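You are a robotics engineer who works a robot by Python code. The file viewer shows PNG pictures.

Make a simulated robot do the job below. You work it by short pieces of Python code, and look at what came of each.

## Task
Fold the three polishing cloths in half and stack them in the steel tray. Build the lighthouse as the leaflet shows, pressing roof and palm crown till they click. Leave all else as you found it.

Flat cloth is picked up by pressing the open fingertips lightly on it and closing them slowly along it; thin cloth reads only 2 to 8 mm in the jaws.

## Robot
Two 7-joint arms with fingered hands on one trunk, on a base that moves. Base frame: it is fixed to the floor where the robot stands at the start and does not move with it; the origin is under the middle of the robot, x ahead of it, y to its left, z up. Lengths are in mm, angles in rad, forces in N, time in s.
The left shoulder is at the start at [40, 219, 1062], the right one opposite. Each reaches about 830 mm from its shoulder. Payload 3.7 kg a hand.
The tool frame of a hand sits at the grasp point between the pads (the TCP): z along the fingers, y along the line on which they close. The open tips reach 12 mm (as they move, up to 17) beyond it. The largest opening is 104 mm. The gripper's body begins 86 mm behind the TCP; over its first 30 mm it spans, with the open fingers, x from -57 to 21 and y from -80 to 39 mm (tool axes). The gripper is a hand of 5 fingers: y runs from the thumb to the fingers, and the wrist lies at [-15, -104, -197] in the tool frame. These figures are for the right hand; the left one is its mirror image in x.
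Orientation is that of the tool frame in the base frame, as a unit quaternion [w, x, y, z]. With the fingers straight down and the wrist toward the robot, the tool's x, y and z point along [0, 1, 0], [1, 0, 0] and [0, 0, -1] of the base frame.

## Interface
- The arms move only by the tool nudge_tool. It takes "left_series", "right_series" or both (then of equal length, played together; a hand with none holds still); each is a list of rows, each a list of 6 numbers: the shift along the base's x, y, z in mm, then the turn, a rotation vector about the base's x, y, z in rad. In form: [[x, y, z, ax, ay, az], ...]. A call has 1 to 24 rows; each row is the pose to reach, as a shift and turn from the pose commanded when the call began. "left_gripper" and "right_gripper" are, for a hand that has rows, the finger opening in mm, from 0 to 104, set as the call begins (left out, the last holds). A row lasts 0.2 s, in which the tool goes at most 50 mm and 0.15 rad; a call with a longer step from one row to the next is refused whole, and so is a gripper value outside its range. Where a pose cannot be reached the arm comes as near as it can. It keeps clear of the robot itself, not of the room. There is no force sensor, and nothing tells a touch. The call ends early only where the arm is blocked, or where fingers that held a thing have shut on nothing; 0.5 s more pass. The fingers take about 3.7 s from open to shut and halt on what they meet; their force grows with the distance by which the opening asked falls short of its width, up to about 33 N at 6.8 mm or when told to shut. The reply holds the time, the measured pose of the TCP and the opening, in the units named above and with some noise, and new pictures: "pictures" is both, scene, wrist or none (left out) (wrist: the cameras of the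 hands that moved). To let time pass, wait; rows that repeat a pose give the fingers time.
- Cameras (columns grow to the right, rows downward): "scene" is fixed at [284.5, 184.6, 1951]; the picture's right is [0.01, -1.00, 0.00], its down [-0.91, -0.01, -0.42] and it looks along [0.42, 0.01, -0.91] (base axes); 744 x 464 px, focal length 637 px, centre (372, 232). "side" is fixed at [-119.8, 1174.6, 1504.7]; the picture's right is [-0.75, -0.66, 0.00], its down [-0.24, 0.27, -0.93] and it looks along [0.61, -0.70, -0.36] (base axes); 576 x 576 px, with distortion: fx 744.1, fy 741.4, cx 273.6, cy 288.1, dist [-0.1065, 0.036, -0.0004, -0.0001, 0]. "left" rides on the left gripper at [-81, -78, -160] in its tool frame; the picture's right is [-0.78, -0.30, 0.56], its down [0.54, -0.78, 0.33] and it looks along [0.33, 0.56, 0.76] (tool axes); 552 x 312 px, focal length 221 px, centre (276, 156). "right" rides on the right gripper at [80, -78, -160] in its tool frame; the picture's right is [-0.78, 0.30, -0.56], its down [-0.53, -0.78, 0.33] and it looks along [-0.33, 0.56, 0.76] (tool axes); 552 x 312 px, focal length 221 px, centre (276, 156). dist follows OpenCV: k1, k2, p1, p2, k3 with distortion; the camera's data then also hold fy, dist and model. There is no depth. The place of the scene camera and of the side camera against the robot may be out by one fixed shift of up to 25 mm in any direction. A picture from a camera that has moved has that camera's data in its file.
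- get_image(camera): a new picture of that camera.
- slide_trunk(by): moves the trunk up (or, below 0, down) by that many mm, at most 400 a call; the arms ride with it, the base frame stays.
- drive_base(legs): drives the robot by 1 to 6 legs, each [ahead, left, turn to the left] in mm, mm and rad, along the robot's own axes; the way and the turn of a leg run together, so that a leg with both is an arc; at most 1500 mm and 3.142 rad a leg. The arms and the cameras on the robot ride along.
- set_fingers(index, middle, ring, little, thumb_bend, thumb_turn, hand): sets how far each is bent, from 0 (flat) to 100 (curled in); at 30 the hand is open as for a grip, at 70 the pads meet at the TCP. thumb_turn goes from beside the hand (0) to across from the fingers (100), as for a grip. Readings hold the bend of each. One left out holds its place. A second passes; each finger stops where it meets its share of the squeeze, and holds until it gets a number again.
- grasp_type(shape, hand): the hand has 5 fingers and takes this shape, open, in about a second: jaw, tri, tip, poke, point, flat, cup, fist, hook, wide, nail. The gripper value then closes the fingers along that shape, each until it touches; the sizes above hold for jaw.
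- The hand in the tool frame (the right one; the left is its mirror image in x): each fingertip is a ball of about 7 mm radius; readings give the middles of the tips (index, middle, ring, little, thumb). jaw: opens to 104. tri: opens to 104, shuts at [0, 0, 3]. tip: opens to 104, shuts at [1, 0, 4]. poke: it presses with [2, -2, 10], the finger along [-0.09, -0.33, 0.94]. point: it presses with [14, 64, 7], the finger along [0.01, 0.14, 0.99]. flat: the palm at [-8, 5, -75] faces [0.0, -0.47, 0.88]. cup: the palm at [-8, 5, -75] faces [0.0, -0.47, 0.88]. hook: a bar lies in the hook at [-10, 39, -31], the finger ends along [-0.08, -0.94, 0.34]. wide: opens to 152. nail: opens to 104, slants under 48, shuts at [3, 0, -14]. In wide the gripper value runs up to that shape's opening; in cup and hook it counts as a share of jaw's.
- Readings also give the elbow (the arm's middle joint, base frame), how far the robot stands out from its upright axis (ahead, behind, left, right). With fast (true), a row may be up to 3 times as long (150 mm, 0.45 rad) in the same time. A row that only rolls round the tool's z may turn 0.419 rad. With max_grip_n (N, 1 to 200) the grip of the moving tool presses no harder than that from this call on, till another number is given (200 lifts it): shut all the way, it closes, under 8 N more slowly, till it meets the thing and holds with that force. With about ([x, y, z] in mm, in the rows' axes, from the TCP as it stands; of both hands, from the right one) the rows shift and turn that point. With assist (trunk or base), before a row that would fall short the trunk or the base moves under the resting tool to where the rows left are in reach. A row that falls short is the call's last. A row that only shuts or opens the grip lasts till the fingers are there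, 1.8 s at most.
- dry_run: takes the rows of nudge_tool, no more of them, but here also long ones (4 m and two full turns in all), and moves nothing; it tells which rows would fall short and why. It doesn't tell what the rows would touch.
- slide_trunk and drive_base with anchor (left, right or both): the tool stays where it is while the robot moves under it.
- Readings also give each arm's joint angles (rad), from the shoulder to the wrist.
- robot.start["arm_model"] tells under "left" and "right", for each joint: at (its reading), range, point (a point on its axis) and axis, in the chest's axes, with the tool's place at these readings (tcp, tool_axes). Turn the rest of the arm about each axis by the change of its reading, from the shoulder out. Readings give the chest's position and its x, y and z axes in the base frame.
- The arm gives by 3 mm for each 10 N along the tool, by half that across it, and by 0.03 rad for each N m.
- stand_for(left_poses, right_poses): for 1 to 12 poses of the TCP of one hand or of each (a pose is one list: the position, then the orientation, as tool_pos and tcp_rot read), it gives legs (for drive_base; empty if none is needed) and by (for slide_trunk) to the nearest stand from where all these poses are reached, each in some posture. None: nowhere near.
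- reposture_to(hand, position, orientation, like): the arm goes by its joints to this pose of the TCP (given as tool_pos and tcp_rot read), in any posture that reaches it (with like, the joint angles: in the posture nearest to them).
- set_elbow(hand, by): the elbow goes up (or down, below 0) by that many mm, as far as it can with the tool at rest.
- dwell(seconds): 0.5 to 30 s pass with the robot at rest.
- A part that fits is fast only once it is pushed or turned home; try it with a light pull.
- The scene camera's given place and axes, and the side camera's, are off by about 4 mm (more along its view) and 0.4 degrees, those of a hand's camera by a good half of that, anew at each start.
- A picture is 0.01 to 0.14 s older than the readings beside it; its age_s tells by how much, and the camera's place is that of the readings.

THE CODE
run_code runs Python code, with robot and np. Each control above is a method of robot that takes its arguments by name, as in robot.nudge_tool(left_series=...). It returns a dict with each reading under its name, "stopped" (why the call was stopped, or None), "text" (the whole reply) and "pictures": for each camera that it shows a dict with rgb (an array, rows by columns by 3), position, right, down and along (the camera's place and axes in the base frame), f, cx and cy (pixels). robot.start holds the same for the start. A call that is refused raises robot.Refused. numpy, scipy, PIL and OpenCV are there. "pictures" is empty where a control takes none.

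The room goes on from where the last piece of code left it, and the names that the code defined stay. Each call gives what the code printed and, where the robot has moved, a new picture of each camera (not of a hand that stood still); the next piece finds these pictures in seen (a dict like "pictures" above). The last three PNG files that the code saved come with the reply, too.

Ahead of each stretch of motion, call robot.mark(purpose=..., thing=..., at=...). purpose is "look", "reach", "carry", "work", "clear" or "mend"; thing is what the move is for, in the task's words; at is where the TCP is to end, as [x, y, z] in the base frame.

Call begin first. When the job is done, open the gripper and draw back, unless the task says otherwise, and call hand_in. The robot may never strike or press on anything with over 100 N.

Request:
begin()

```text
The code runs in /workdir/runs/start0.
time: 0.0
left_tool_pos: [536.1, 245.9, 931.7]
left_tcp_rot: [-0.001, 0.708, 0.706, -0.004]
left_width: 103.5
left_shape: jaw
left_bend: [30.0, 30.0, 30.0, 30.0, 30.0, 97.0]
left_fingertips: [[-5.9, 58.1, 2.3], [11.9, 58.5, 3.9], [28.4, 60.2, -0.4], [42.7, 56.8, -18.9], [0.1, -58.4, 1.8]]
left_joint angles: [1.061, 0.742, -0.614, 1.852, 0.852, -1.735, 0.648]
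left_elbow: [259.0, 424.8, 959.2]
right_tool_pos: [525.6, -119.0, 933.3]
right_tcp_rot: [0.003, 0.707, 0.707, 0.001]
right_width: 103.7
right_shape: jaw
right_bend: [30.0, 30.0, 30.0, 30.0, 30.0, 97.0]
right_fingertips: [[5.9, 57.5, 3.2], [-10.8, 58.8, 4.5], [-28.1, 59.3, 0.3], [-42.9, 57.3, -19.2], [0.2, -58.6, 2.0]]
right_joint angles: [1.333, 0.574, -1.035, 1.878, -2.271, 1.73, -2.103]
right_elbow: [310.1, -377.0, 1006.9]
trunk travel left (down, up): [-299.0, 172.0]
robot x, y, heading: [-0.1, -1.4, 0.001]
stands out: [610.0, 400.0, 500.0, 450.0]
chest position: [2.2, 0.6, 1061.6]
chest axes: [[1.0, 0.0, -0.0021], [0.0, 1.0, -0.0005], [0.0021, 0.0005, 1.0]]
at 0 s; pictures: scene, right, left, side
```

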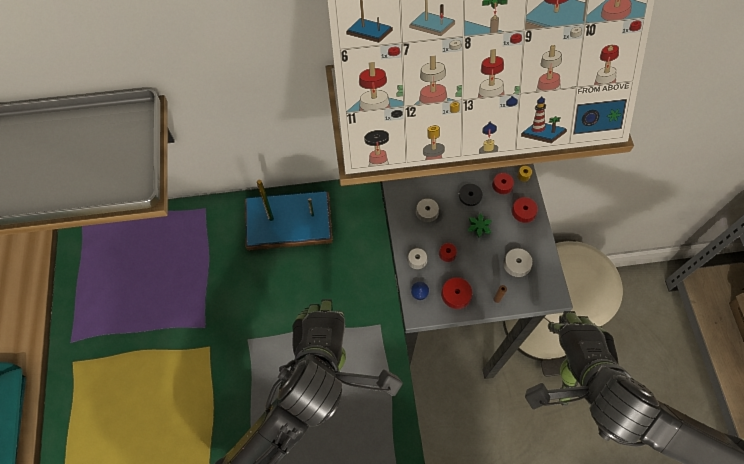

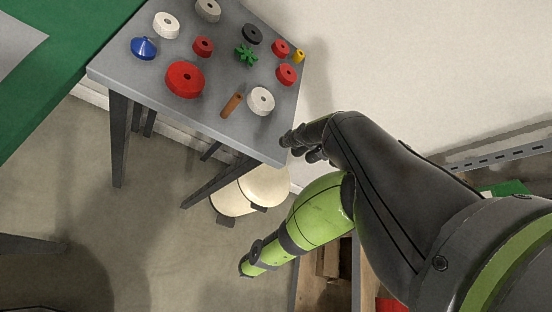

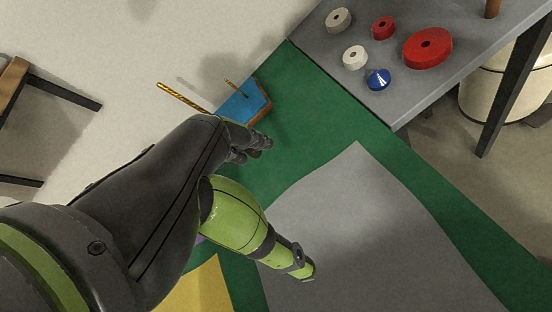

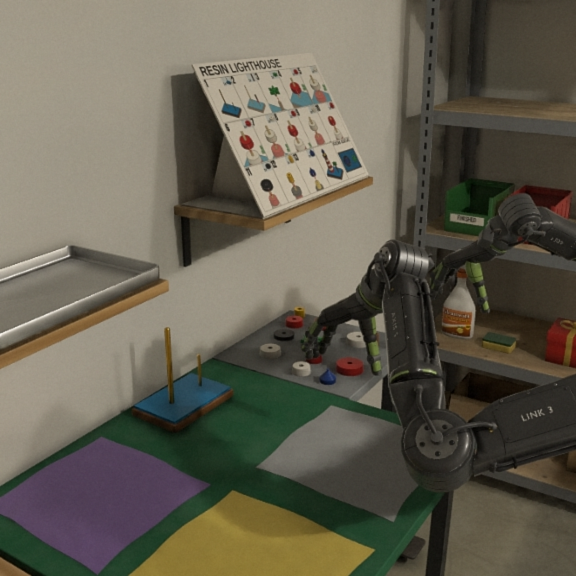

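```python
from PIL import Image
import os, json
print(os.getcwd(), robot.start.keys())
for k,v in robot.start['pictures'].items():
    print(k, {kk:(vv if kk!='rgb' else vv.shape) for kk,vv in v.items()})
print(robot.start['arm_model'])
P=robot.start['pictures']
def crop(p,box,s,name):
    im=Image.fromarray(p['rgb'] if isinstance(p,dict) else p).crop(box)
    im=im.resize((int(im.width*s),int(im.height*s)),Image.LANCZOS); im.save(name); return im
crop(P['scene'],(320,0,660,190),4,'a.png')
crop(P['side'],(180,40,390,230),6,'b.png')
crop(P['scene'],(370,150,590,340),6,'c.png')
```

```text
/workdir/runs/start0 dict_keys(['stopped', 'text', 'time', 'left_tool_pos', 'left_tcp_rot', 'left_width', 'left_shape', 'left_bend', 'left_fingertips', 'left_joint angles', 'left_elbow', 'right_tool_pos', 'right_tcp_rot', 'right_width', 'right_shape', 'right_bend', 'right_fingertips', 'right_joint angles', 'right_elbow', 'trunk travel left (down, up)', 'robot x, y, heading', 'stands out', 'chest position', 'chest axes', 'pictures', 'arm_model'])
scene {'position': array([ 284.5,  184.6, 1951. ]), 'right': array([ 0.0135, -0.9999,  0.    ]), 'down': array([-0.9086, -0.0122, -0.4174]), 'along': array([ 0.4174,  0.0056, -0.9087]), 'f': 637.4, 'cx': 372.0, 'cy': 232.0, 'age_s': 0.114, 'rgb': (464, 744, 3)}
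right {'position': array([ 445.7,  -37.4, 1092.6]), 'right': array([ 0.2924, -0.7751,  0.5602]), 'down': array([-0.7756, -0.5348, -0.3354]), 'along': array([ 0.5595, -0.3364, -0.7575]), 'f': 221.3, 'cx': 276.0, 'cy': 156.0, 'age_s': 0.117, 'rgb': (312, 552, 3)}
left {'position': array([ 458.3,  166.2, 1091.8]), 'right': array([-0.3038, -0.7761, -0.5527]), 'down': array([-0.7769,  0.5375, -0.3278]), 'along': array([ 0.5515,  0.3298, -0.7662]), 'f': 221.3, 'cx': 276.0, 'cy': 156.0, 'age_s': 0.101, 'rgb': (312, 552, 3)}
side {'position': array([-119.8, 1174.6, 1504.7]), 'right': array([-0.7528, -0.6582,  0.    ]), 'down': array([-0.2354,  0.2692, -0.9339]), 'along': array([ 0.6147, -0.703 , -0.3576]), 'f': 744.1, 'cx': 273.6, 'cy': 288.1, 'fy': 741.4, 'dist': array([-1.065e-01,  3.600e-02, -4.000e-04, -1.000e-04,  0.000e+00]), 'model': 'radial', 'age_s': 0.095, 'rgb': (576, 576, 3)}
{'left': {'at': [1.06186, 0.74229, -0.61366, 1.85179, 0.85224, -1.73521, 0.64682], 'range': [[-1.15192, 2.96706], [-0.40143, 2.56563], [-2.56563, 2.56563], [0.03491, 2.51327], [-2.86234, 2.86234], [-2.00713, 2.00713], [-3.00197, 3.00197]], 'point': [[37.7, 150.1, 0.7], [37.7, 218.6, 0.8], [99.1, 282.9, -33.2], [256.9, 424.6, -102.0], [323.0, 379.4, -49.4], [428.4, 260.8, 70.9], [461.4, 260.6, 26.9]], 'axis': [[0.0, -1.0, -0.0005], [0.4853, -0.0005, 0.8743], [-0.6443, -0.6761, 0.3573], [0.2036, -0.6021, -0.772], [-0.5296, 0.5955, -0.6041], [-0.4858, -0.7967, -0.3596], [-0.5993, 0.0042, 0.8005]], 'slides': [False, False, False, False, False, False, False], 'tcp': [532.2, 245.0, -126.7], 'tool_axes': [[0.0042, 1.0, -0.0021], [1.0, -0.0042, -0.0031], [-0.0031, -0.002, -1.0]]}, 'right': {'at': [1.33396, 0.57509, -1.03428, 1.87745, -2.2698, 1.73049, -2.10242], 'range': [[-1.15192, 2.96706], [-0.40143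, 2.56563], [-2.56563, 2.56563], [0.03491, 2.51327], [-2.86234, 2.86234], [-2.00713, 2.00713], [-3.00197, 3.00197]], 'point': [[37.7, -151.2, 0.6], [37.7, -219.7, 0.6], [115.4, -271.4, -18.0], [308.1, -377.8, -53.7], [355.3, -304.0, -14.8], [415.1, -134.4, 70.7], [448.6, -134.5, 27.1]], 'axis': [[0.0, -1.0, -0.0005], [-0.2326, 0.0005, -0.9726], [0.8162, -0.5438, -0.1955], [-0.0704, -0.4294, 0.9004], [0.3004, 0.8516, 0.4296], [-0.6828, 0.5065, -0.5266], [0.6098, -0.0019, -0.7926]], 'slides': [False, False, False, False, False, False, False], 'tcp': [521.5, -119.9, -125.5], 'tool_axes': [[0.0007, 1.0, -0.0019], [0.9999, -0.0007, 0.01], [0.01, -0.0019, -0.9999]]}}
at 0 s; pictures: a.png, b.png, c.png
```

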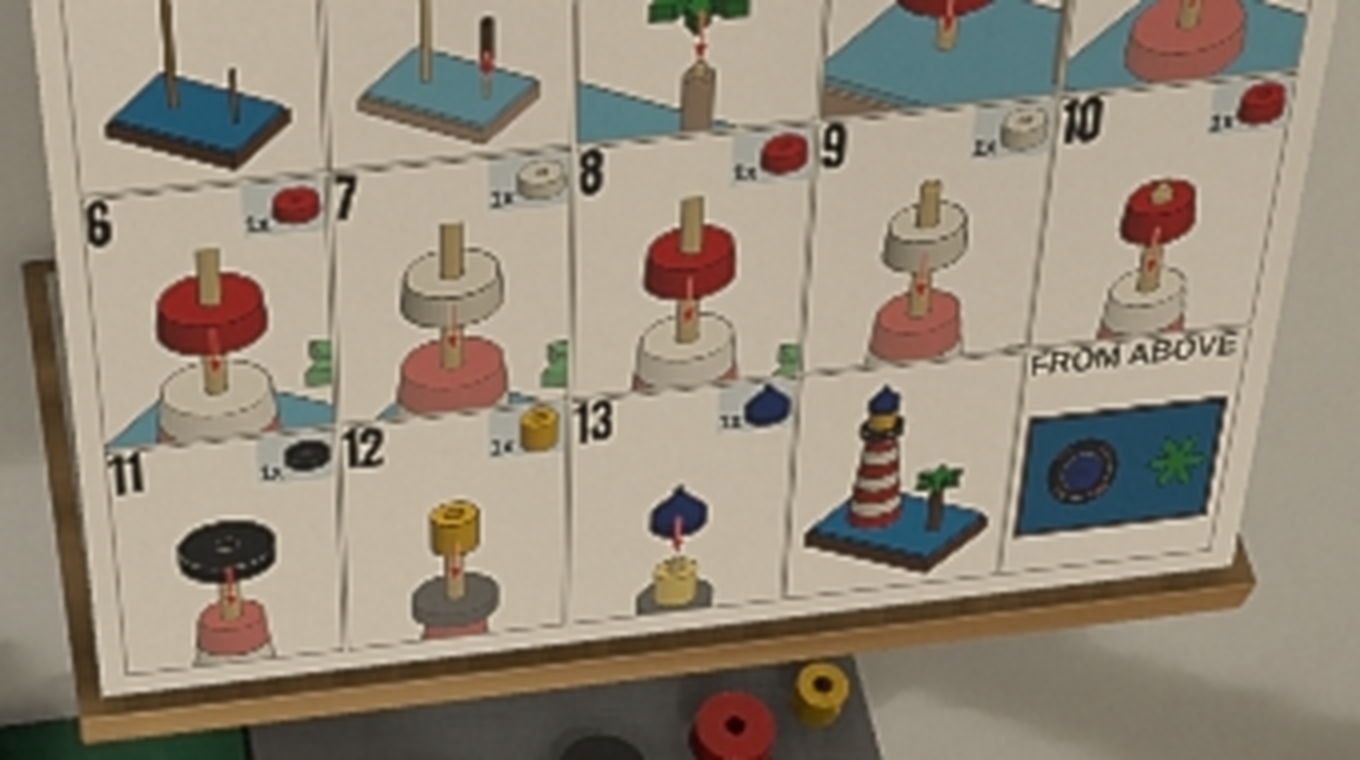

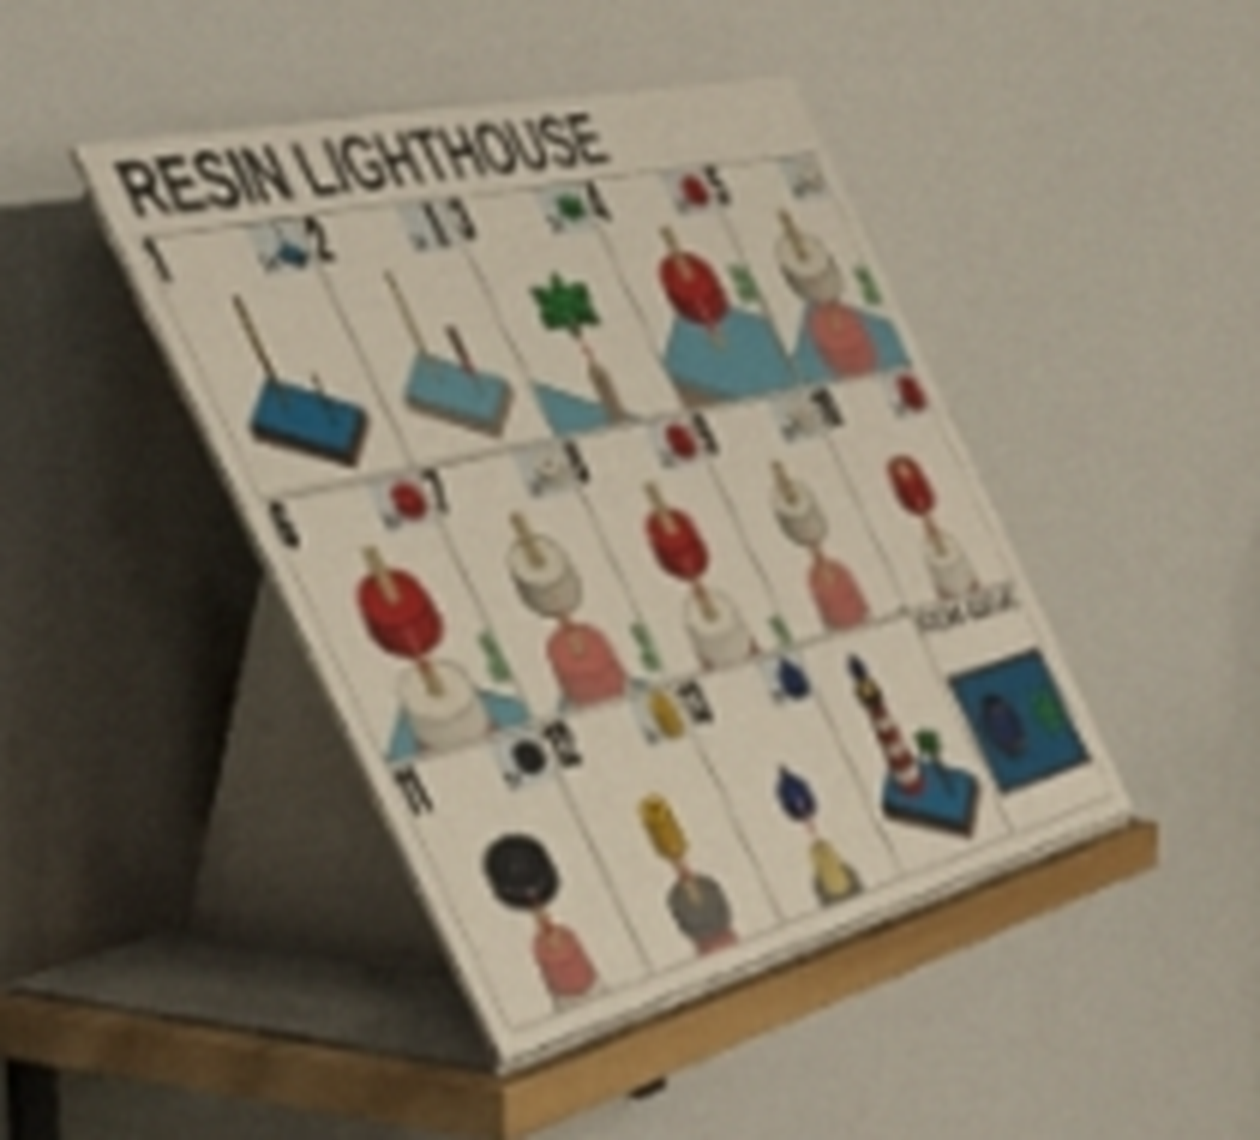

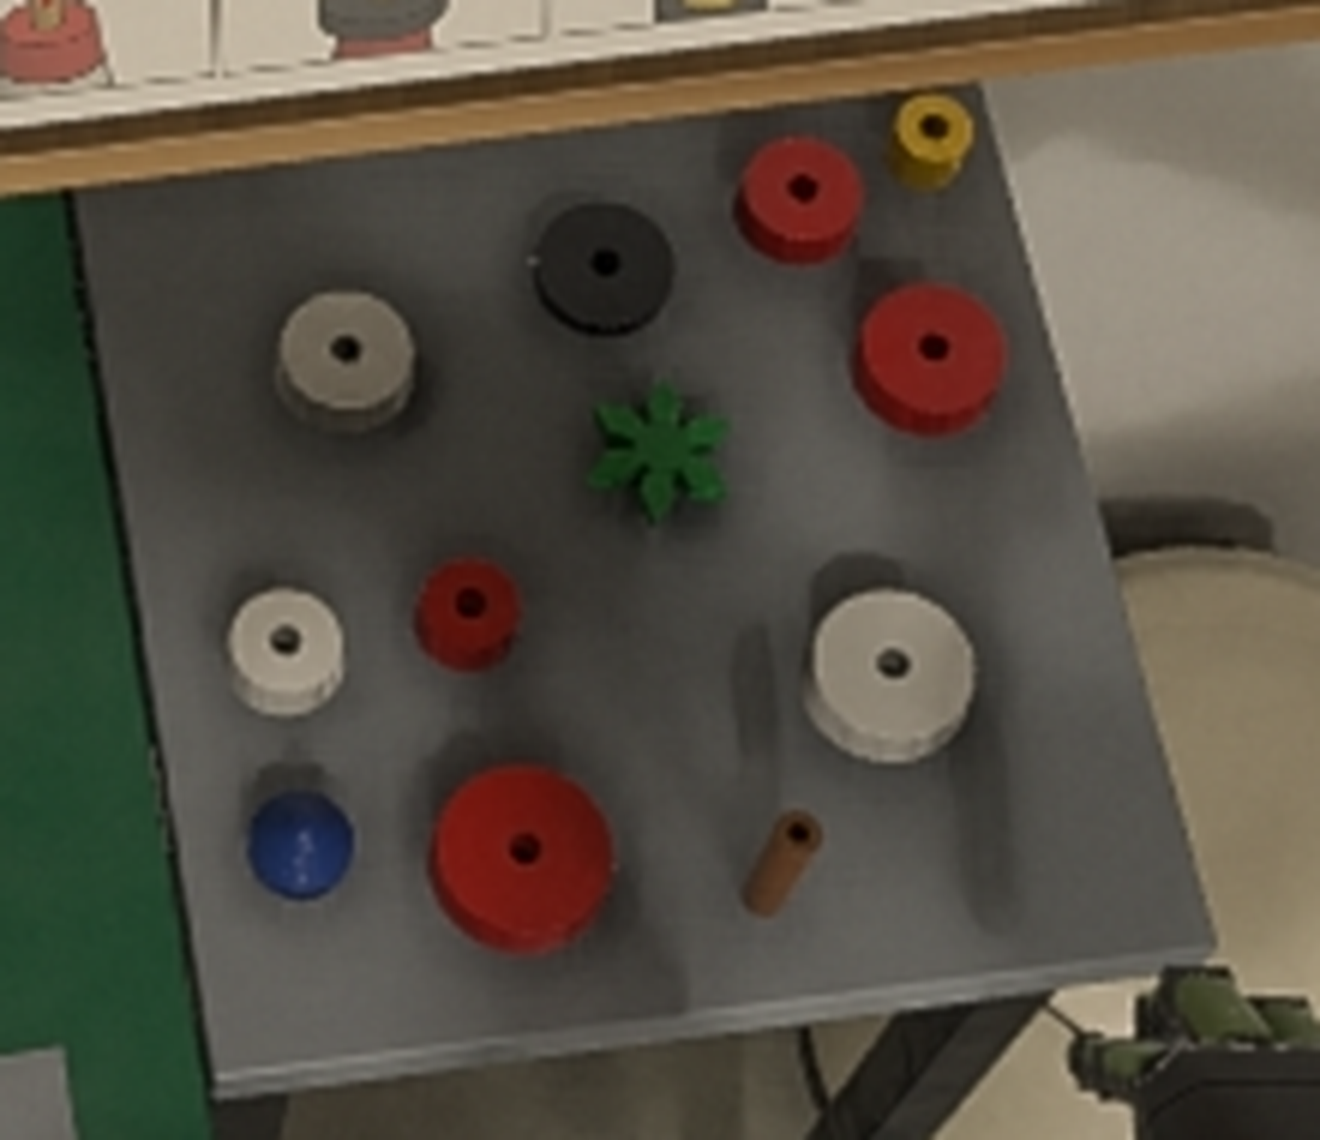

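```python
import cv2, time
from scipy.spatial.transform import Rotation as Rot
from scipy.optimize import least_squares
def grab(cam,n=6):
    ims=[];p=None
    for i in range(n):
        r=robot.get_image(camera=cam); p=r['pictures'][cam]; ims.append(p['rgb'].astype(float))
    q=dict(p); q['rgb']=np.clip(np.mean(ims,0),0,255).astype(np.uint8); return q
def camR(p):
    R=np.array([p['right'],p['down'],p['along']],float)
    u,s,vt=np.linalg.svd(R); return u@vt
def proj(p,X):
    X=np.atleast_2d(np.array(X,float)); c=(X-np.array(p['position']))@camR(p).T
    x=c[:,0]/c[:,2]; y=c[:,1]/c[:,2]
    if 'dist' in p and p['dist'] is not None:
        k1,k2,p1,p2,k3=p['dist']; r2=x*x+y*y; d=1+k1*r2+k2*r2**2+k3*r2**3
        x,y=x*d+2*p1*x*y+p2*(r2+2*x*x), y*d+p1*(r2+2*y*y)+2*p2*x*y
    o=np.stack([p['f']*x+p['cx'],p.get('fy',p['f'])*y+p['cy']],1)
    return o[0] if len(o)==1 else o
def ray(p,uv):
    x=(uv[0]-p['cx'])/p['f']; y=(uv[1]-p['cy'])/p.get('fy',p['f'])
    if 'dist' in p and p['dist'] is not None:
        o=cv2.undistortPoints(np.array([[[x,y]]],float),np.eye(3),np.array(p['dist'],float)); x,y=o[0,0]
    d=camR(p).T@np.array([x,y,1.]); return np.array(p['position'],float), d/np.linalg.norm(d)
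def onz(p,uv,z):
    o,d=ray(p,uv); return o+d*(z-o[2])/d[2]
def tri(*obs):
    A=np.zeros((3,3));b=np.zeros(3);rs=[ray(p,uv) for p,uv in obs]
    for o,d in rs:
        M=np.eye(3)-np.outer(d,d);A+=M;b+=M@o
    X=np.linalg.solve(A,b)
    return X.round(1),[round(float(np.linalg.norm(np.cross(X-o,d))),1) for o,d in rs]
from PIL import ImageDraw
def zoom(p,box,s,name,pts=None,step=10,gain=1.0):
    a=p['rgb'] if isinstance(p,dict) else p
    if gain!=1: a=np.clip(a.astype(float)*gain,0,255).astype(np.uint8)
    im=Image.fromarray(a).crop(box); im=im.resize((int(im.width*s),int(im.height*s)),Image.BICUBIC)
    d=ImageDraw.Draw(im)
    for u in range((box[0]//step+1)*step,box[2],step):
        x=(u-box[0])*s; d.line([(x,0),(x,8)],fill=(255,255,0)); 
        if (u//step)%2==0: d.text((x+2,8),str(u),fill=(255,255,0))
    for v in range((box[1]//step+1)*step,box[3],step):
        y=(v-box[1])*s; d.line([(0,y),(8,y)],fill=(255,255,0)); 
        if (v//step)%2==0: d.text((10,y-4),str(v),fill=(255,255,0))
    if pts is not None:
        for q in np.atleast_2d(pts):
            x=(q[0]-box[0])*s;y=(q[1]-box[1])*s
            d.ellipse([x-2,y-2,x+2,y+2],outline=(0,255,255))
    im.save(name); return im
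S0={c:grab(c,8) for c in ['scene','side','left','right']}
zoom(S0['scene'],(0,60,420,464),3.2,'a.png',gain=1.3)
zoom(S0['side'],(0,220,576,576),2.6,'b.png',gain=1.3)
zoom(S0['left'],(0,0,552,312),2.8,'c.png')
```

```text
at 0 s; pictures: a.png, b.png, c.png
```

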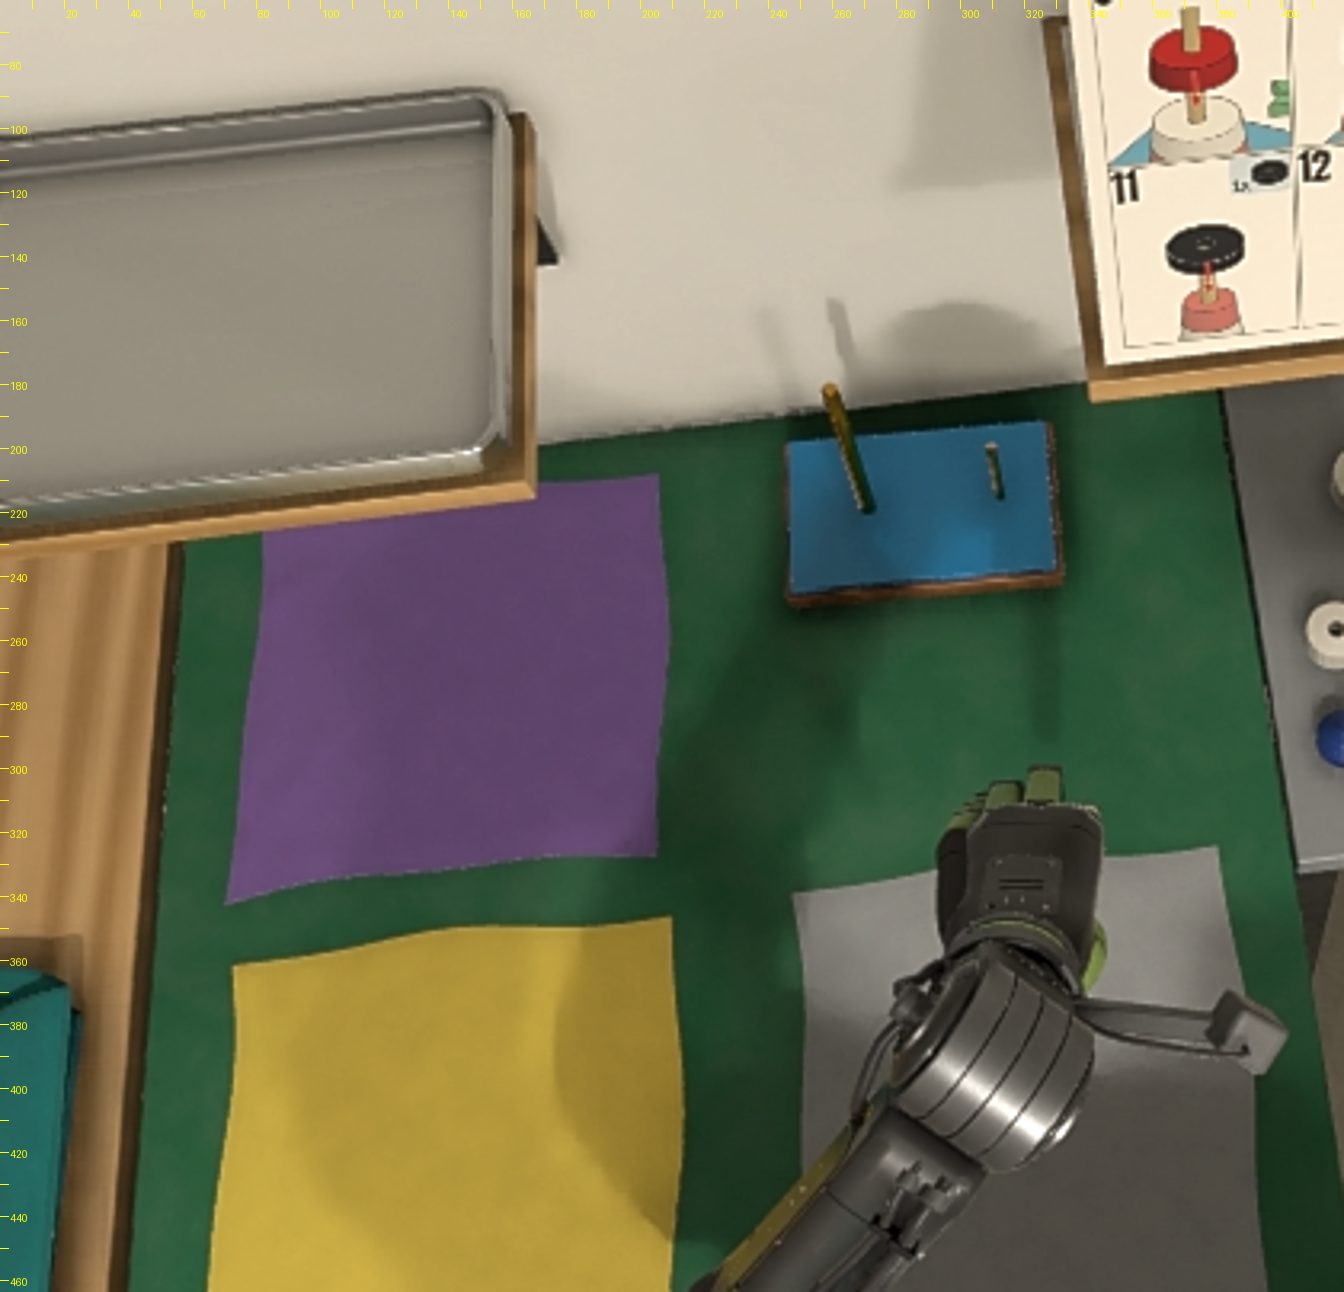

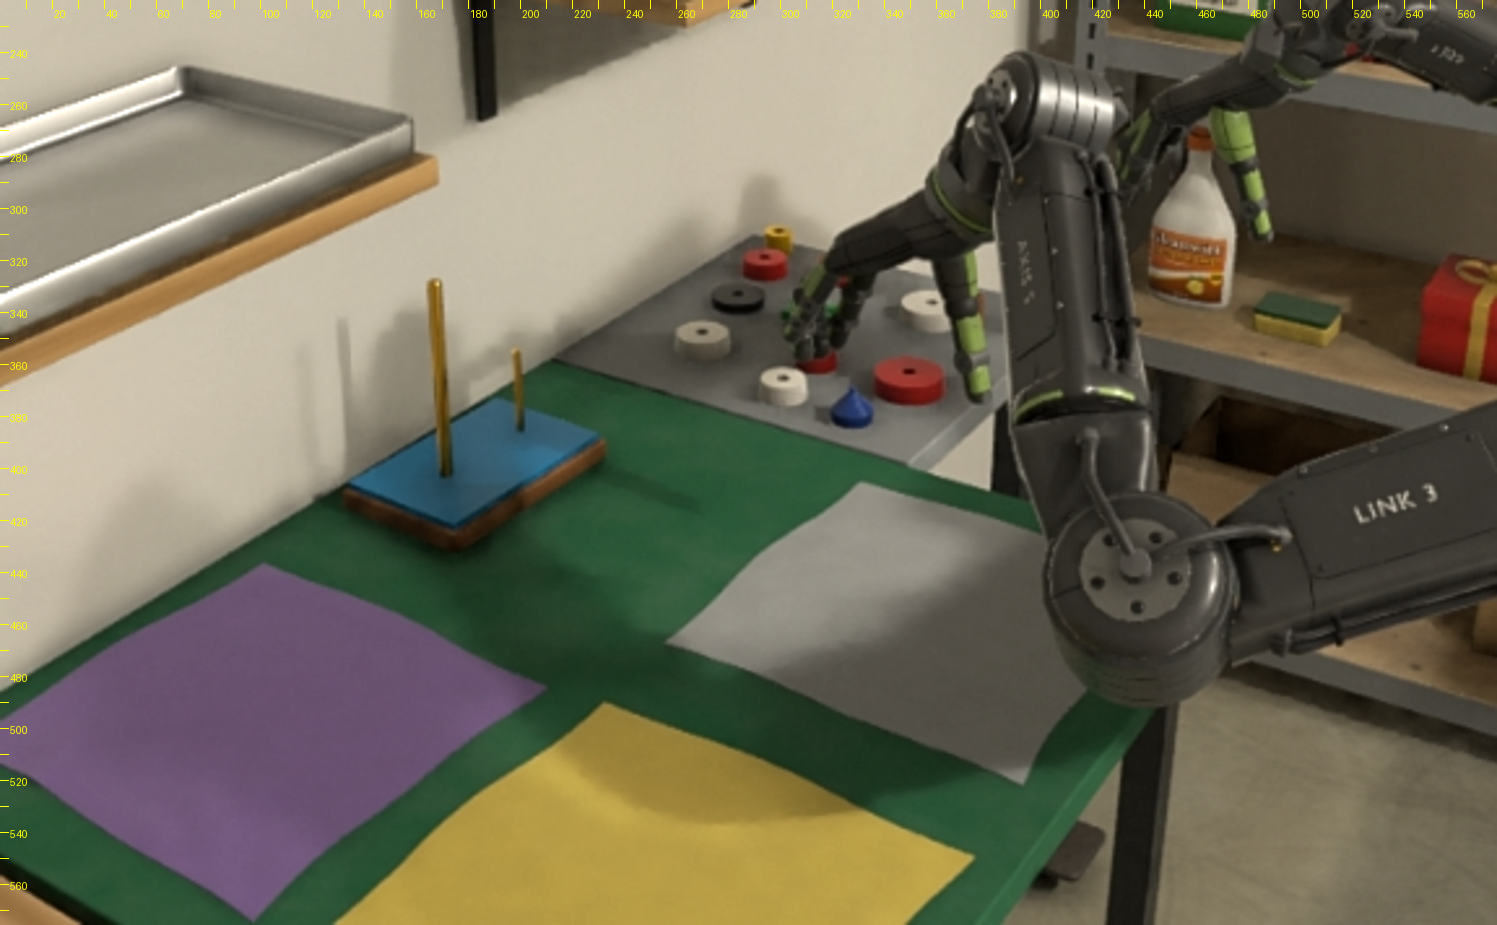

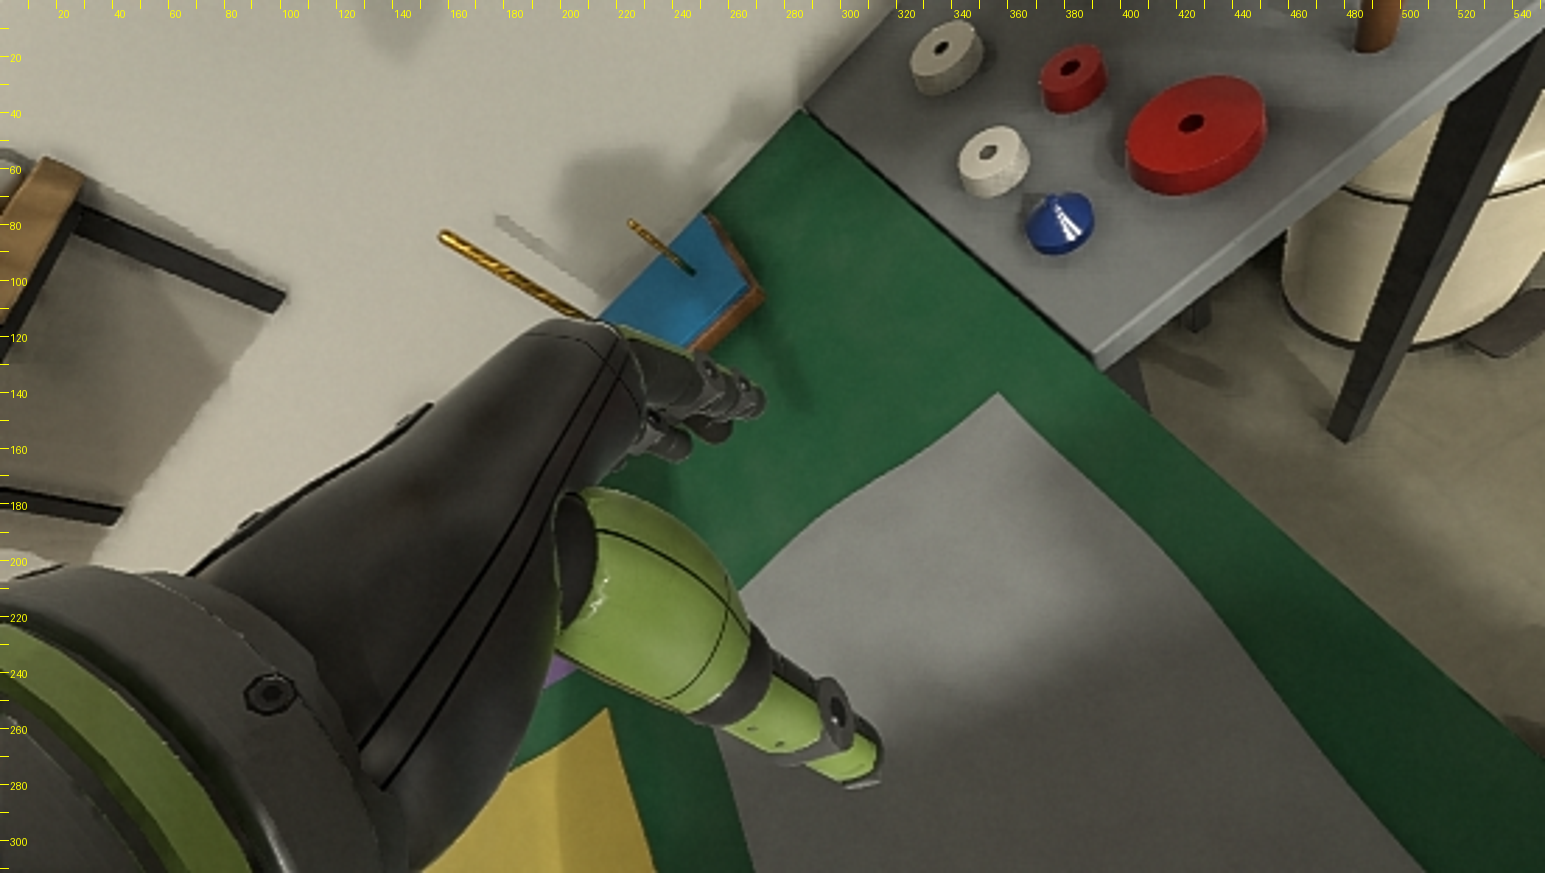

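```python
zoom(S0['right'],(70,0,330,180),6,'a.png')
zoom(S0['scene'],(380,150,590,340),7,'b.png',gain=1.3)
zoom(S0['side'],(230,290,400,410),8,'c.png',gain=1.3)
```

```text
at 0 s; pictures: a.png, b.png, c.png
```

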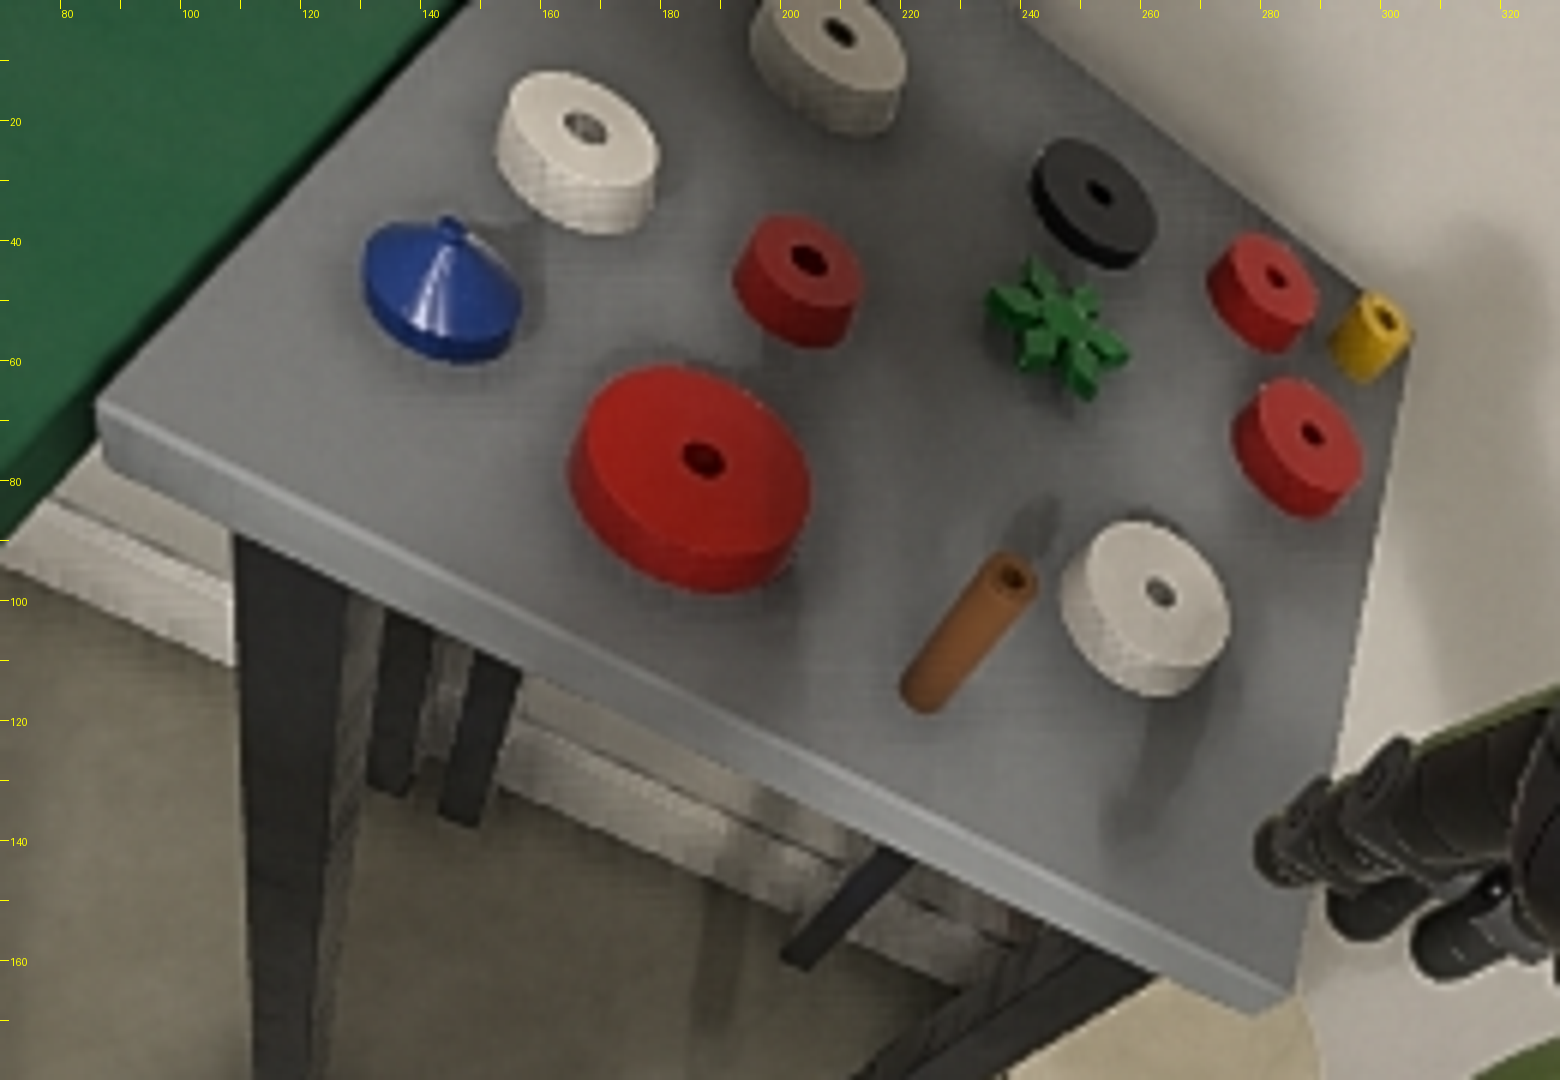

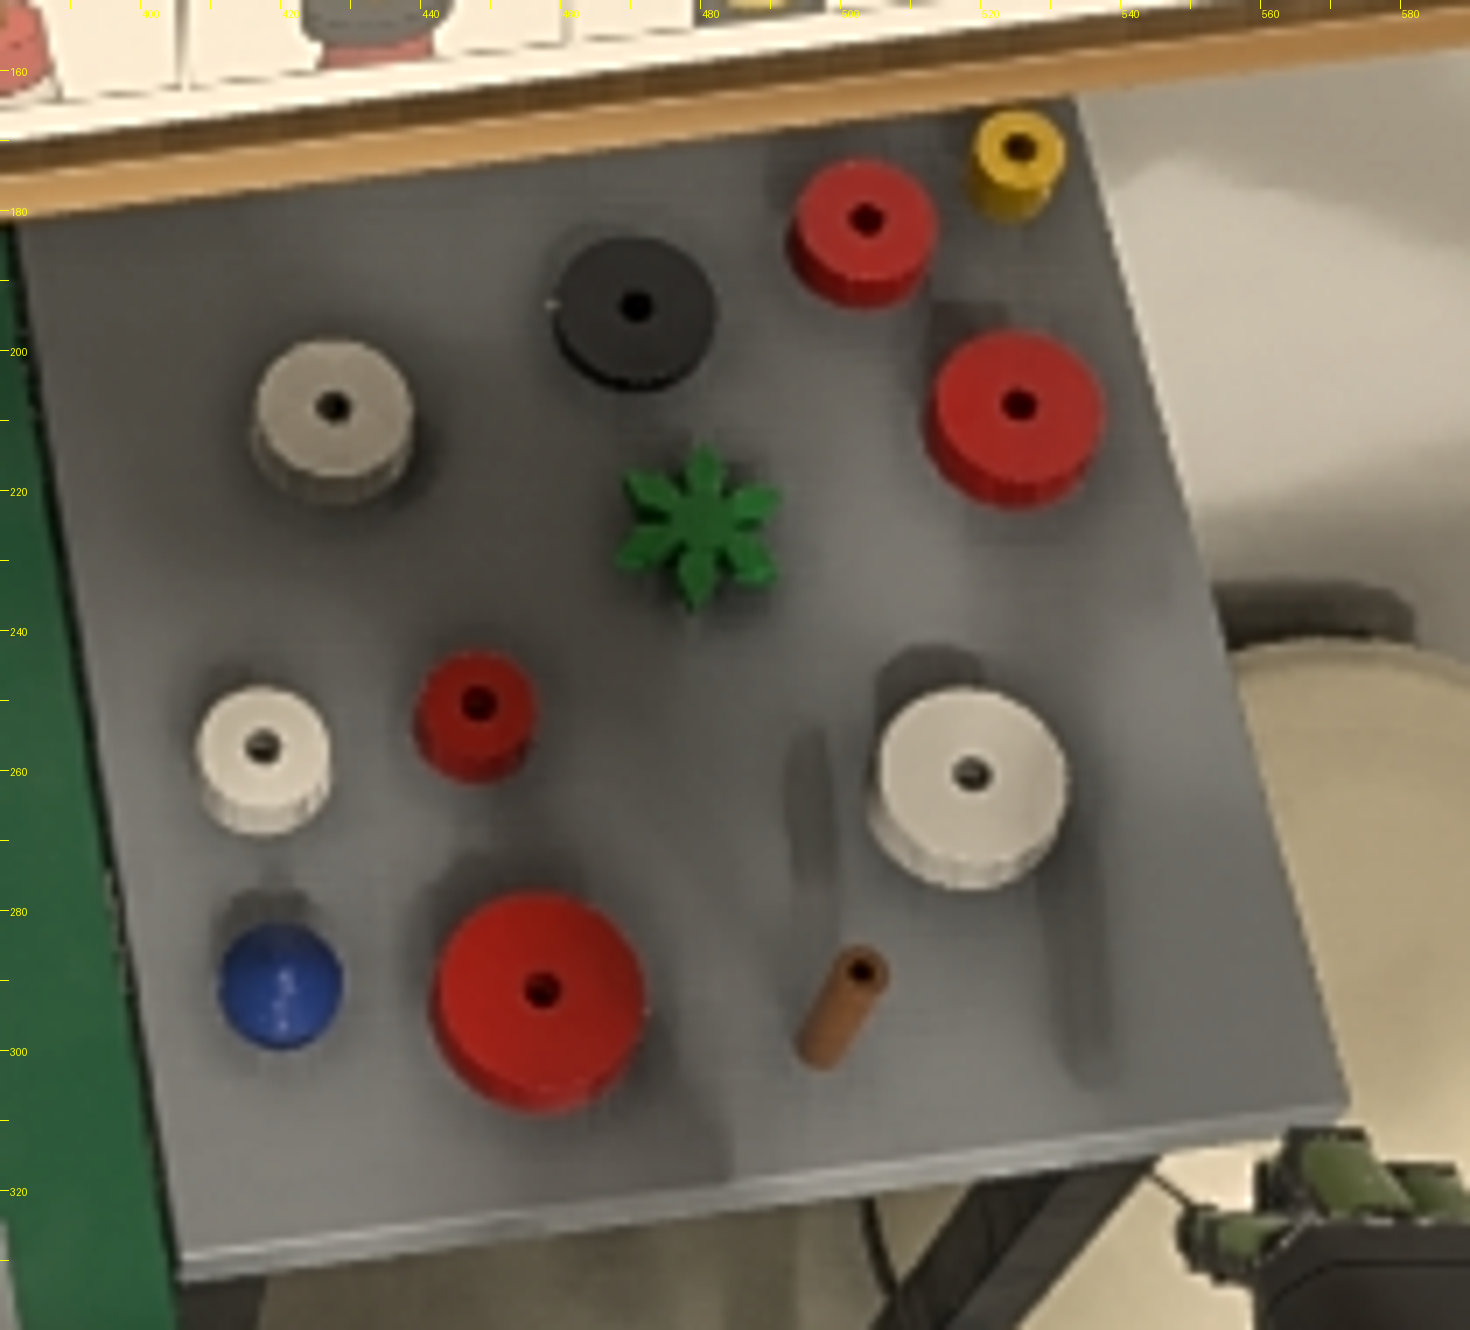

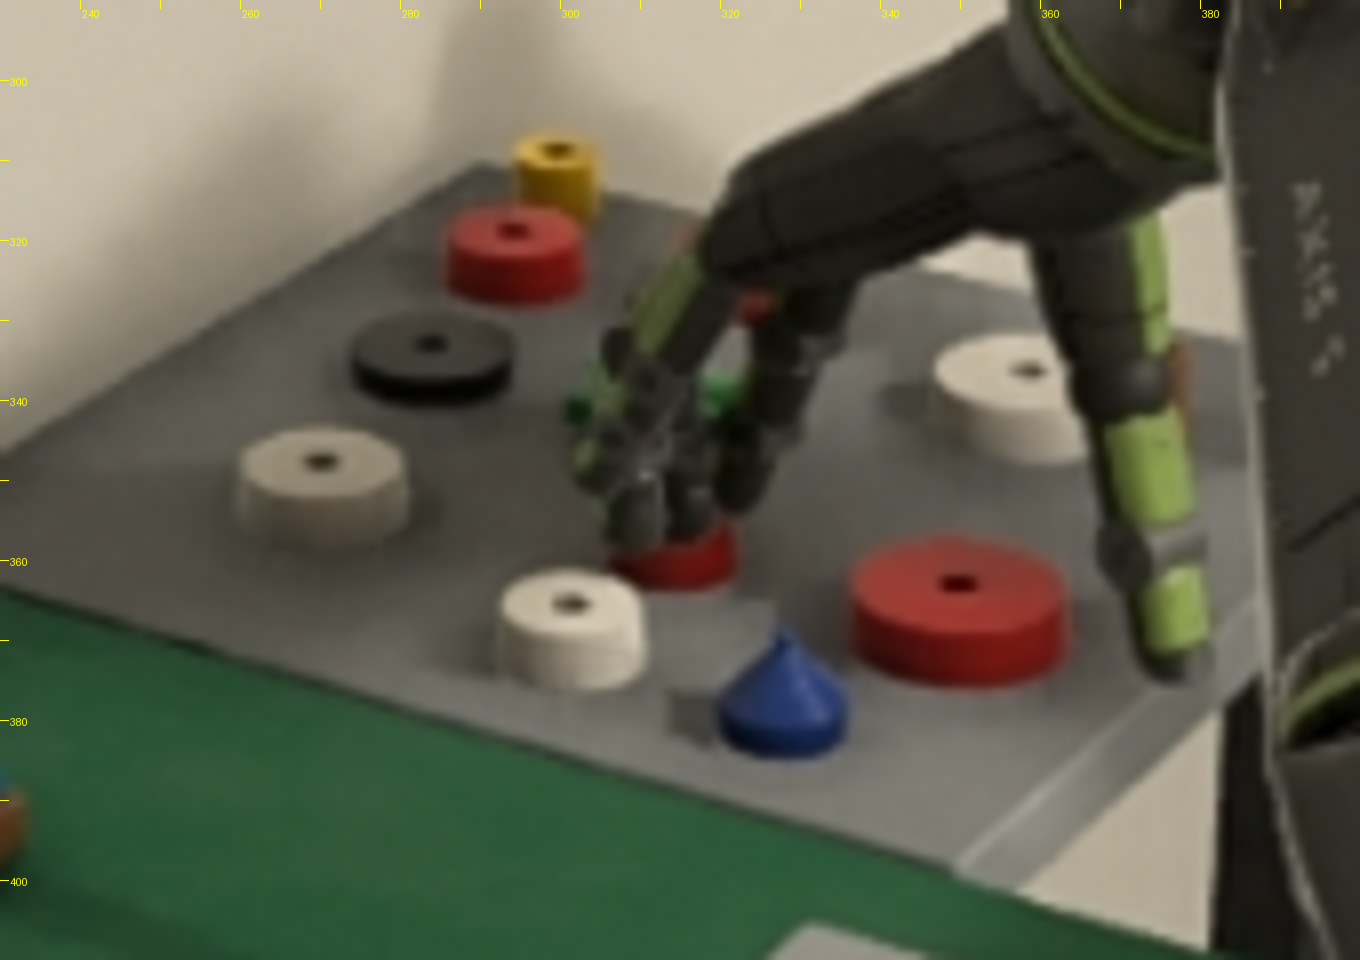

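```python
def Z(box,s): return lambda x,y:(box[0]+x/s,box[1]+y/s)
zr=Z((70,0),6); zs=Z((380,150),7); zd=Z((230,290),8); zl=Z((0,0),2.8); zS=Z((0,60),3.2); zD=Z((0,220),2.6)
OB={
'R1':{'right':zr(703,459),'scene':zs(542,990),'side':zd(958,583),'left':zl(1191,123)},
'W2':{'right':zr(1160,593),'scene':zs(972,774),'side':zd(1029,371)},
'R3':{'right':zr(1312,434),'scene':zs(1019,405)},
'W4':{'right':zr(840,33),'scene':zs(334,407),'side':zd(321,461),'left':zl(941,48)},
'R5':{'right':zr(1276,277),'scene':zs(867,219),'side':zd(514,231)},
'W6':{'right':zr(585,128),'scene':zs(263,746),'side':zd(571,603),'left':zl(988,152)},
'R7':{'right':zr(809,260),'scene':zs(479,704),'left':zl(1070,68)},
'gal':{'right':zr(1100,193),'scene':zs(636,306),'side':zd(431,344)},
'lan':{'right':zr(1385,317),'scene':zs(1020,147),'side':zd(558,150)},
'trunk':{'right':zr(1013,578),'scene':zs(861,971)},
'tcorner':{'right':zr(97,402),'scene':zs(178,1260),'side':zd(952,868),'left':zl(1092,353)},
'tcorner2':{'right':zr(1297,990),'scene':zs(1349,1099)},
'grayFR':{'scene':zS(1218,846),'side':zD(861,481),'left':zl(998,392)},
'grayFL':{'scene':zS(793,893),'side':zD(665,642)},
'yelFR':{'scene':zS(671,916),'side':zD(604,702),'left':zl(608,708)},
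'purNR':{'scene':zS(657,856),'side':zD(548,688)},
'purFR':{'scene':zS(658,474),'side':zD(264,562)},
'purNL':{'scene':zS(226,905),'side':zD(254,921)},
'rodtop':{'scene':zS(829,388),'side':zD(435,281),'left':zl(443,235)},
'rodbot':{'scene':zS(868,510),'side':zD(446,474)},
'pegtop':{'scene':zS(991,446),'side':zD(516,351),'left':zl(630,222)},
'pegbot':{'scene':zS(999,496),'side':zD(521,430),'left':zl(693,272)},
'shelfNR':{'scene':zS(536,483),'side':zD(438,157)},
}
for k,o in OB.items():
    print(k,tri(*[(S0[c],uv) for c,uv in o.items()]))
cams=['scene','side','left','right']
def adj(p,d):
    q=dict(p); q['position']=np.array(p['position'])+d[:3]; R=camR(p)@Rot.from_rotvec(d[3:]).as_matrix().T
    q['right'],q['down'],q['along']=R; return q
keys=list(OB)
X0=np.array([tri(*[(S0[c],uv) for c,uv in OB[k].items()])[0] for k in keys])
def mk(x):
    sh=x[:3]; C={}
    for i,c in enumerate(cams):
        d=x[3+6*i:9+6*i].copy()
        if i<2: d[:3]+=sh
        C[c]=adj(S0[c],d)
    return C
def res(x):
    C=mk(x); X=x[27:].reshape(-1,3); r=[]
    for k,Xk in zip(keys,X):
        for c,uv in OB[k].items(): r+=list((proj(C[c],Xk)-uv)/0.4)
    r+=list(x[:3]/12)
    for i in range(4):
        d=x[3+6*i:9+6*i]; r+=list(d[:3]/(3 if i<2 else 2.5))+list(d[3:]/(0.005 if i<2 else 0.004))
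    return np.array(r)
sol=least_squares(res,np.r_[np.zeros(27),X0.ravel()],loss='soft_l1')
np.set_printoptions(precision=3,suppress=True,linewidth=160)
print(sol.x[:3],sol.x[3:27].reshape(4,6)); C0=mk(sol.x)
for k,Xk in zip(keys,sol.x[27:].reshape(-1,3)): print(k,Xk.round(1),{c:(proj(C0[c],Xk)-uv).round(1).tolist() for c,uv in OB[k].items()})
```

```text
R1 (array([684.7,  22.5, 801.1]), [5.3, 7.4, 6.9, 5.3])
W2 (array([747.4, -98.3, 805.2]), [2.3, 7.6, 7.7])
R3 (array([ 872.3, -121.9,  798.2]), [3.2, 3.2])
W4 (array([861.3,  73.8, 799.5]), [4.4, 8.7, 6.4, 5.8])
R5 (array([923. , -82.7, 804. ]), [2.2, 8.0, 7.5])
W6 (array([755.3,  96. , 799.9]), [4.8, 8.4, 6.7, 5.1])
R7 (array([778.8,  36.3, 789.8]), [4.6, 3.8, 5.4])
gal (array([897.5, -15.1, 797.2]), [2.7, 7.8, 7.1])
lan (array([ 942.9, -127. ,  811.1]), [1.4, 8.1, 7.9])
trunk (array([684.7, -55. , 838.2]), [3.2, 3.2])
tcorner (array([615.3, 119.8, 782.6]), [6.5, 7.2, 6.7, 3.9])
tcorner2 (array([ 663.9, -193.1,  793.4]), [2.4, 2.4])
grayFR (array([619.9, 169.7, 789.9]), [7.6, 5.5, 2.2])
grayFL (array([589.6, 416.4, 791.5]), [5.9, 5.9])
yelFR (array([578. , 483.6, 784. ]), [8.0, 4.9, 4.3])
purNR (array([611.5, 498.5, 789.9]), [5.5, 5.5])
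purFR (array([860.5, 527.6, 790.7]), [6.2, 6.2])
purNL (array([579.5, 744.6, 789.7]), [5.2, 5.2])
rodtop (array([831.2, 385.9, 957.4]), [8.6, 6.2, 6.3])
rodbot (array([826.8, 388.6, 813.2]), [5.4, 5.4])
pegtop (array([839.6, 304.9, 872.6]), [8.5, 5.4, 5.0])
pegbot (array([838.2, 304.7, 807.4]), [9.4, 5.5, 5.0])
shelfNR (array([ 695.5,  487.7, 1115.4]), [3.0, 3.0])
[  3.668  -3.549 -10.747] [[ 0.527  0.178  2.474 -0.001  0.004 -0.002]
 [-0.302 -0.394 -4.041  0.001 -0.008  0.003]
 [ 1.864 -1.433  1.542  0.001 -0.002  0.002]
 [-2.188  1.674 -1.046  0.004  0.008 -0.003]]
R1 [688.8  22.  793.8] {'right': [0.0, 0.0], 'scene': [-0.0, -0.1], 'side': [0.1, -0.0], 'left': [-0.0, 0.0]}
W2 [ 753.2 -100.2  793.5] {'right': [0.0, 0.0], 'scene': [-0.0, 0.1], 'side': [-0.1, -0.0]}
R3 [ 868.  -123.4  793.8] {'right': [-0.0, -0.0], 'scene': [0.0, -0.0]}
W4 [865.2  73.8 793.5] {'right': [0.0, -0.1], 'scene': [0.1, -0.0], 'side': [0.1, 0.1], 'left': [-0.1, 0.1]}
R5 [928.7 -84.1 793.5] {'right': [-0.1, 0.1], 'scene': [-0.0, -0.0], 'side': [-0.0, -0.1]}
W6 [759.   96.3 793.7] {'right': [0.1, -0.1], 'scene': [-0.0, 0.2], 'side': [-0.1, -0.1], 'left': [0.0, 0.1]}
R7 [772.6  35.7 793.8] {'right': [-0.0, 0.1], 'scene': [0.0, 0.1], 'left': [-0.1, -0.1]}
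gal [902.4 -15.6 787.5] {'right': [-0.0, 0.1], 'scene': [-0.1, -0.1], 'side': [0.1, -0.1]}
lan [ 949.4 -129.2  800.2] {'right': [0.1, 0.1], 'scene': [-0.1, 0.1], 'side': [-0.2, -0.1]}
trunk [679.8 -55.9 837.3] {'right': [-0.1, -0.0], 'scene': [0.1, -0.0]}
tcorner [618.6 120.3 775.8] {'right': [-0.1, -0.1], 'scene': [0.1, -0.6], 'side': [0.1, 0.2], 'left': [0.1, 0.0]}
tcorner2 [ 664.5 -197.9  781. ] {'right': [-0.0, -0.1], 'scene': [0.1, 0.0]}
grayFR [626.4 168.  779.5] {'scene': [-0.4, 0.1], 'side': [-0.1, -0.0], 'left': [0.2, -0.2]}
grayFL [595.2 414.1 780.2] {'scene': [0.0, 0.1], 'side': [-0.1, -0.0]}
yelFR [581.1 484.  778.9] {'scene': [-0.1, 0.1], 'side': [0.0, 0.0], 'left': [-0.0, -0.2]}
purNR [617.  496.3 778.9] {'scene': [-0.0, -0.1], 'side': [0.0, 0.0]}
purFR [866.4 525.2 779.9] {'scene': [0.0, 0.0], 'side': [-0.0, -0.0]}
purNL [584.3 742.5 779.1] {'scene': [0.1, 0.2], 'side': [-0.2, -0.1]}
rodtop [833.8 385.3 953.4] {'scene': [0.3, 0.3], 'side': [-0.2, 0.2], 'left': [-0.3, -0.2]}
rodbot [833.  386.1 802.1] {'scene': [-0.2, -0.4], 'side': [0.4, 0.1]}
pegtop [843.6 304.3 867.8] {'scene': [-0.1, 0.0], 'side': [-0.1, -0.2], 'left': [0.2, 0.1]}
pegbot [842.8 304.2 802. ] {'scene': [0.4, 0.0], 'side': [-0.2, -0.1], 'left': [-0.1, 0.4]}
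shelfNR [ 701.   485.1 1104.1] {'scene': [-0.2, -0.6], 'side': [0.7, 0.2]}
at 0 s; pictures: none, as the robot has not moved
```

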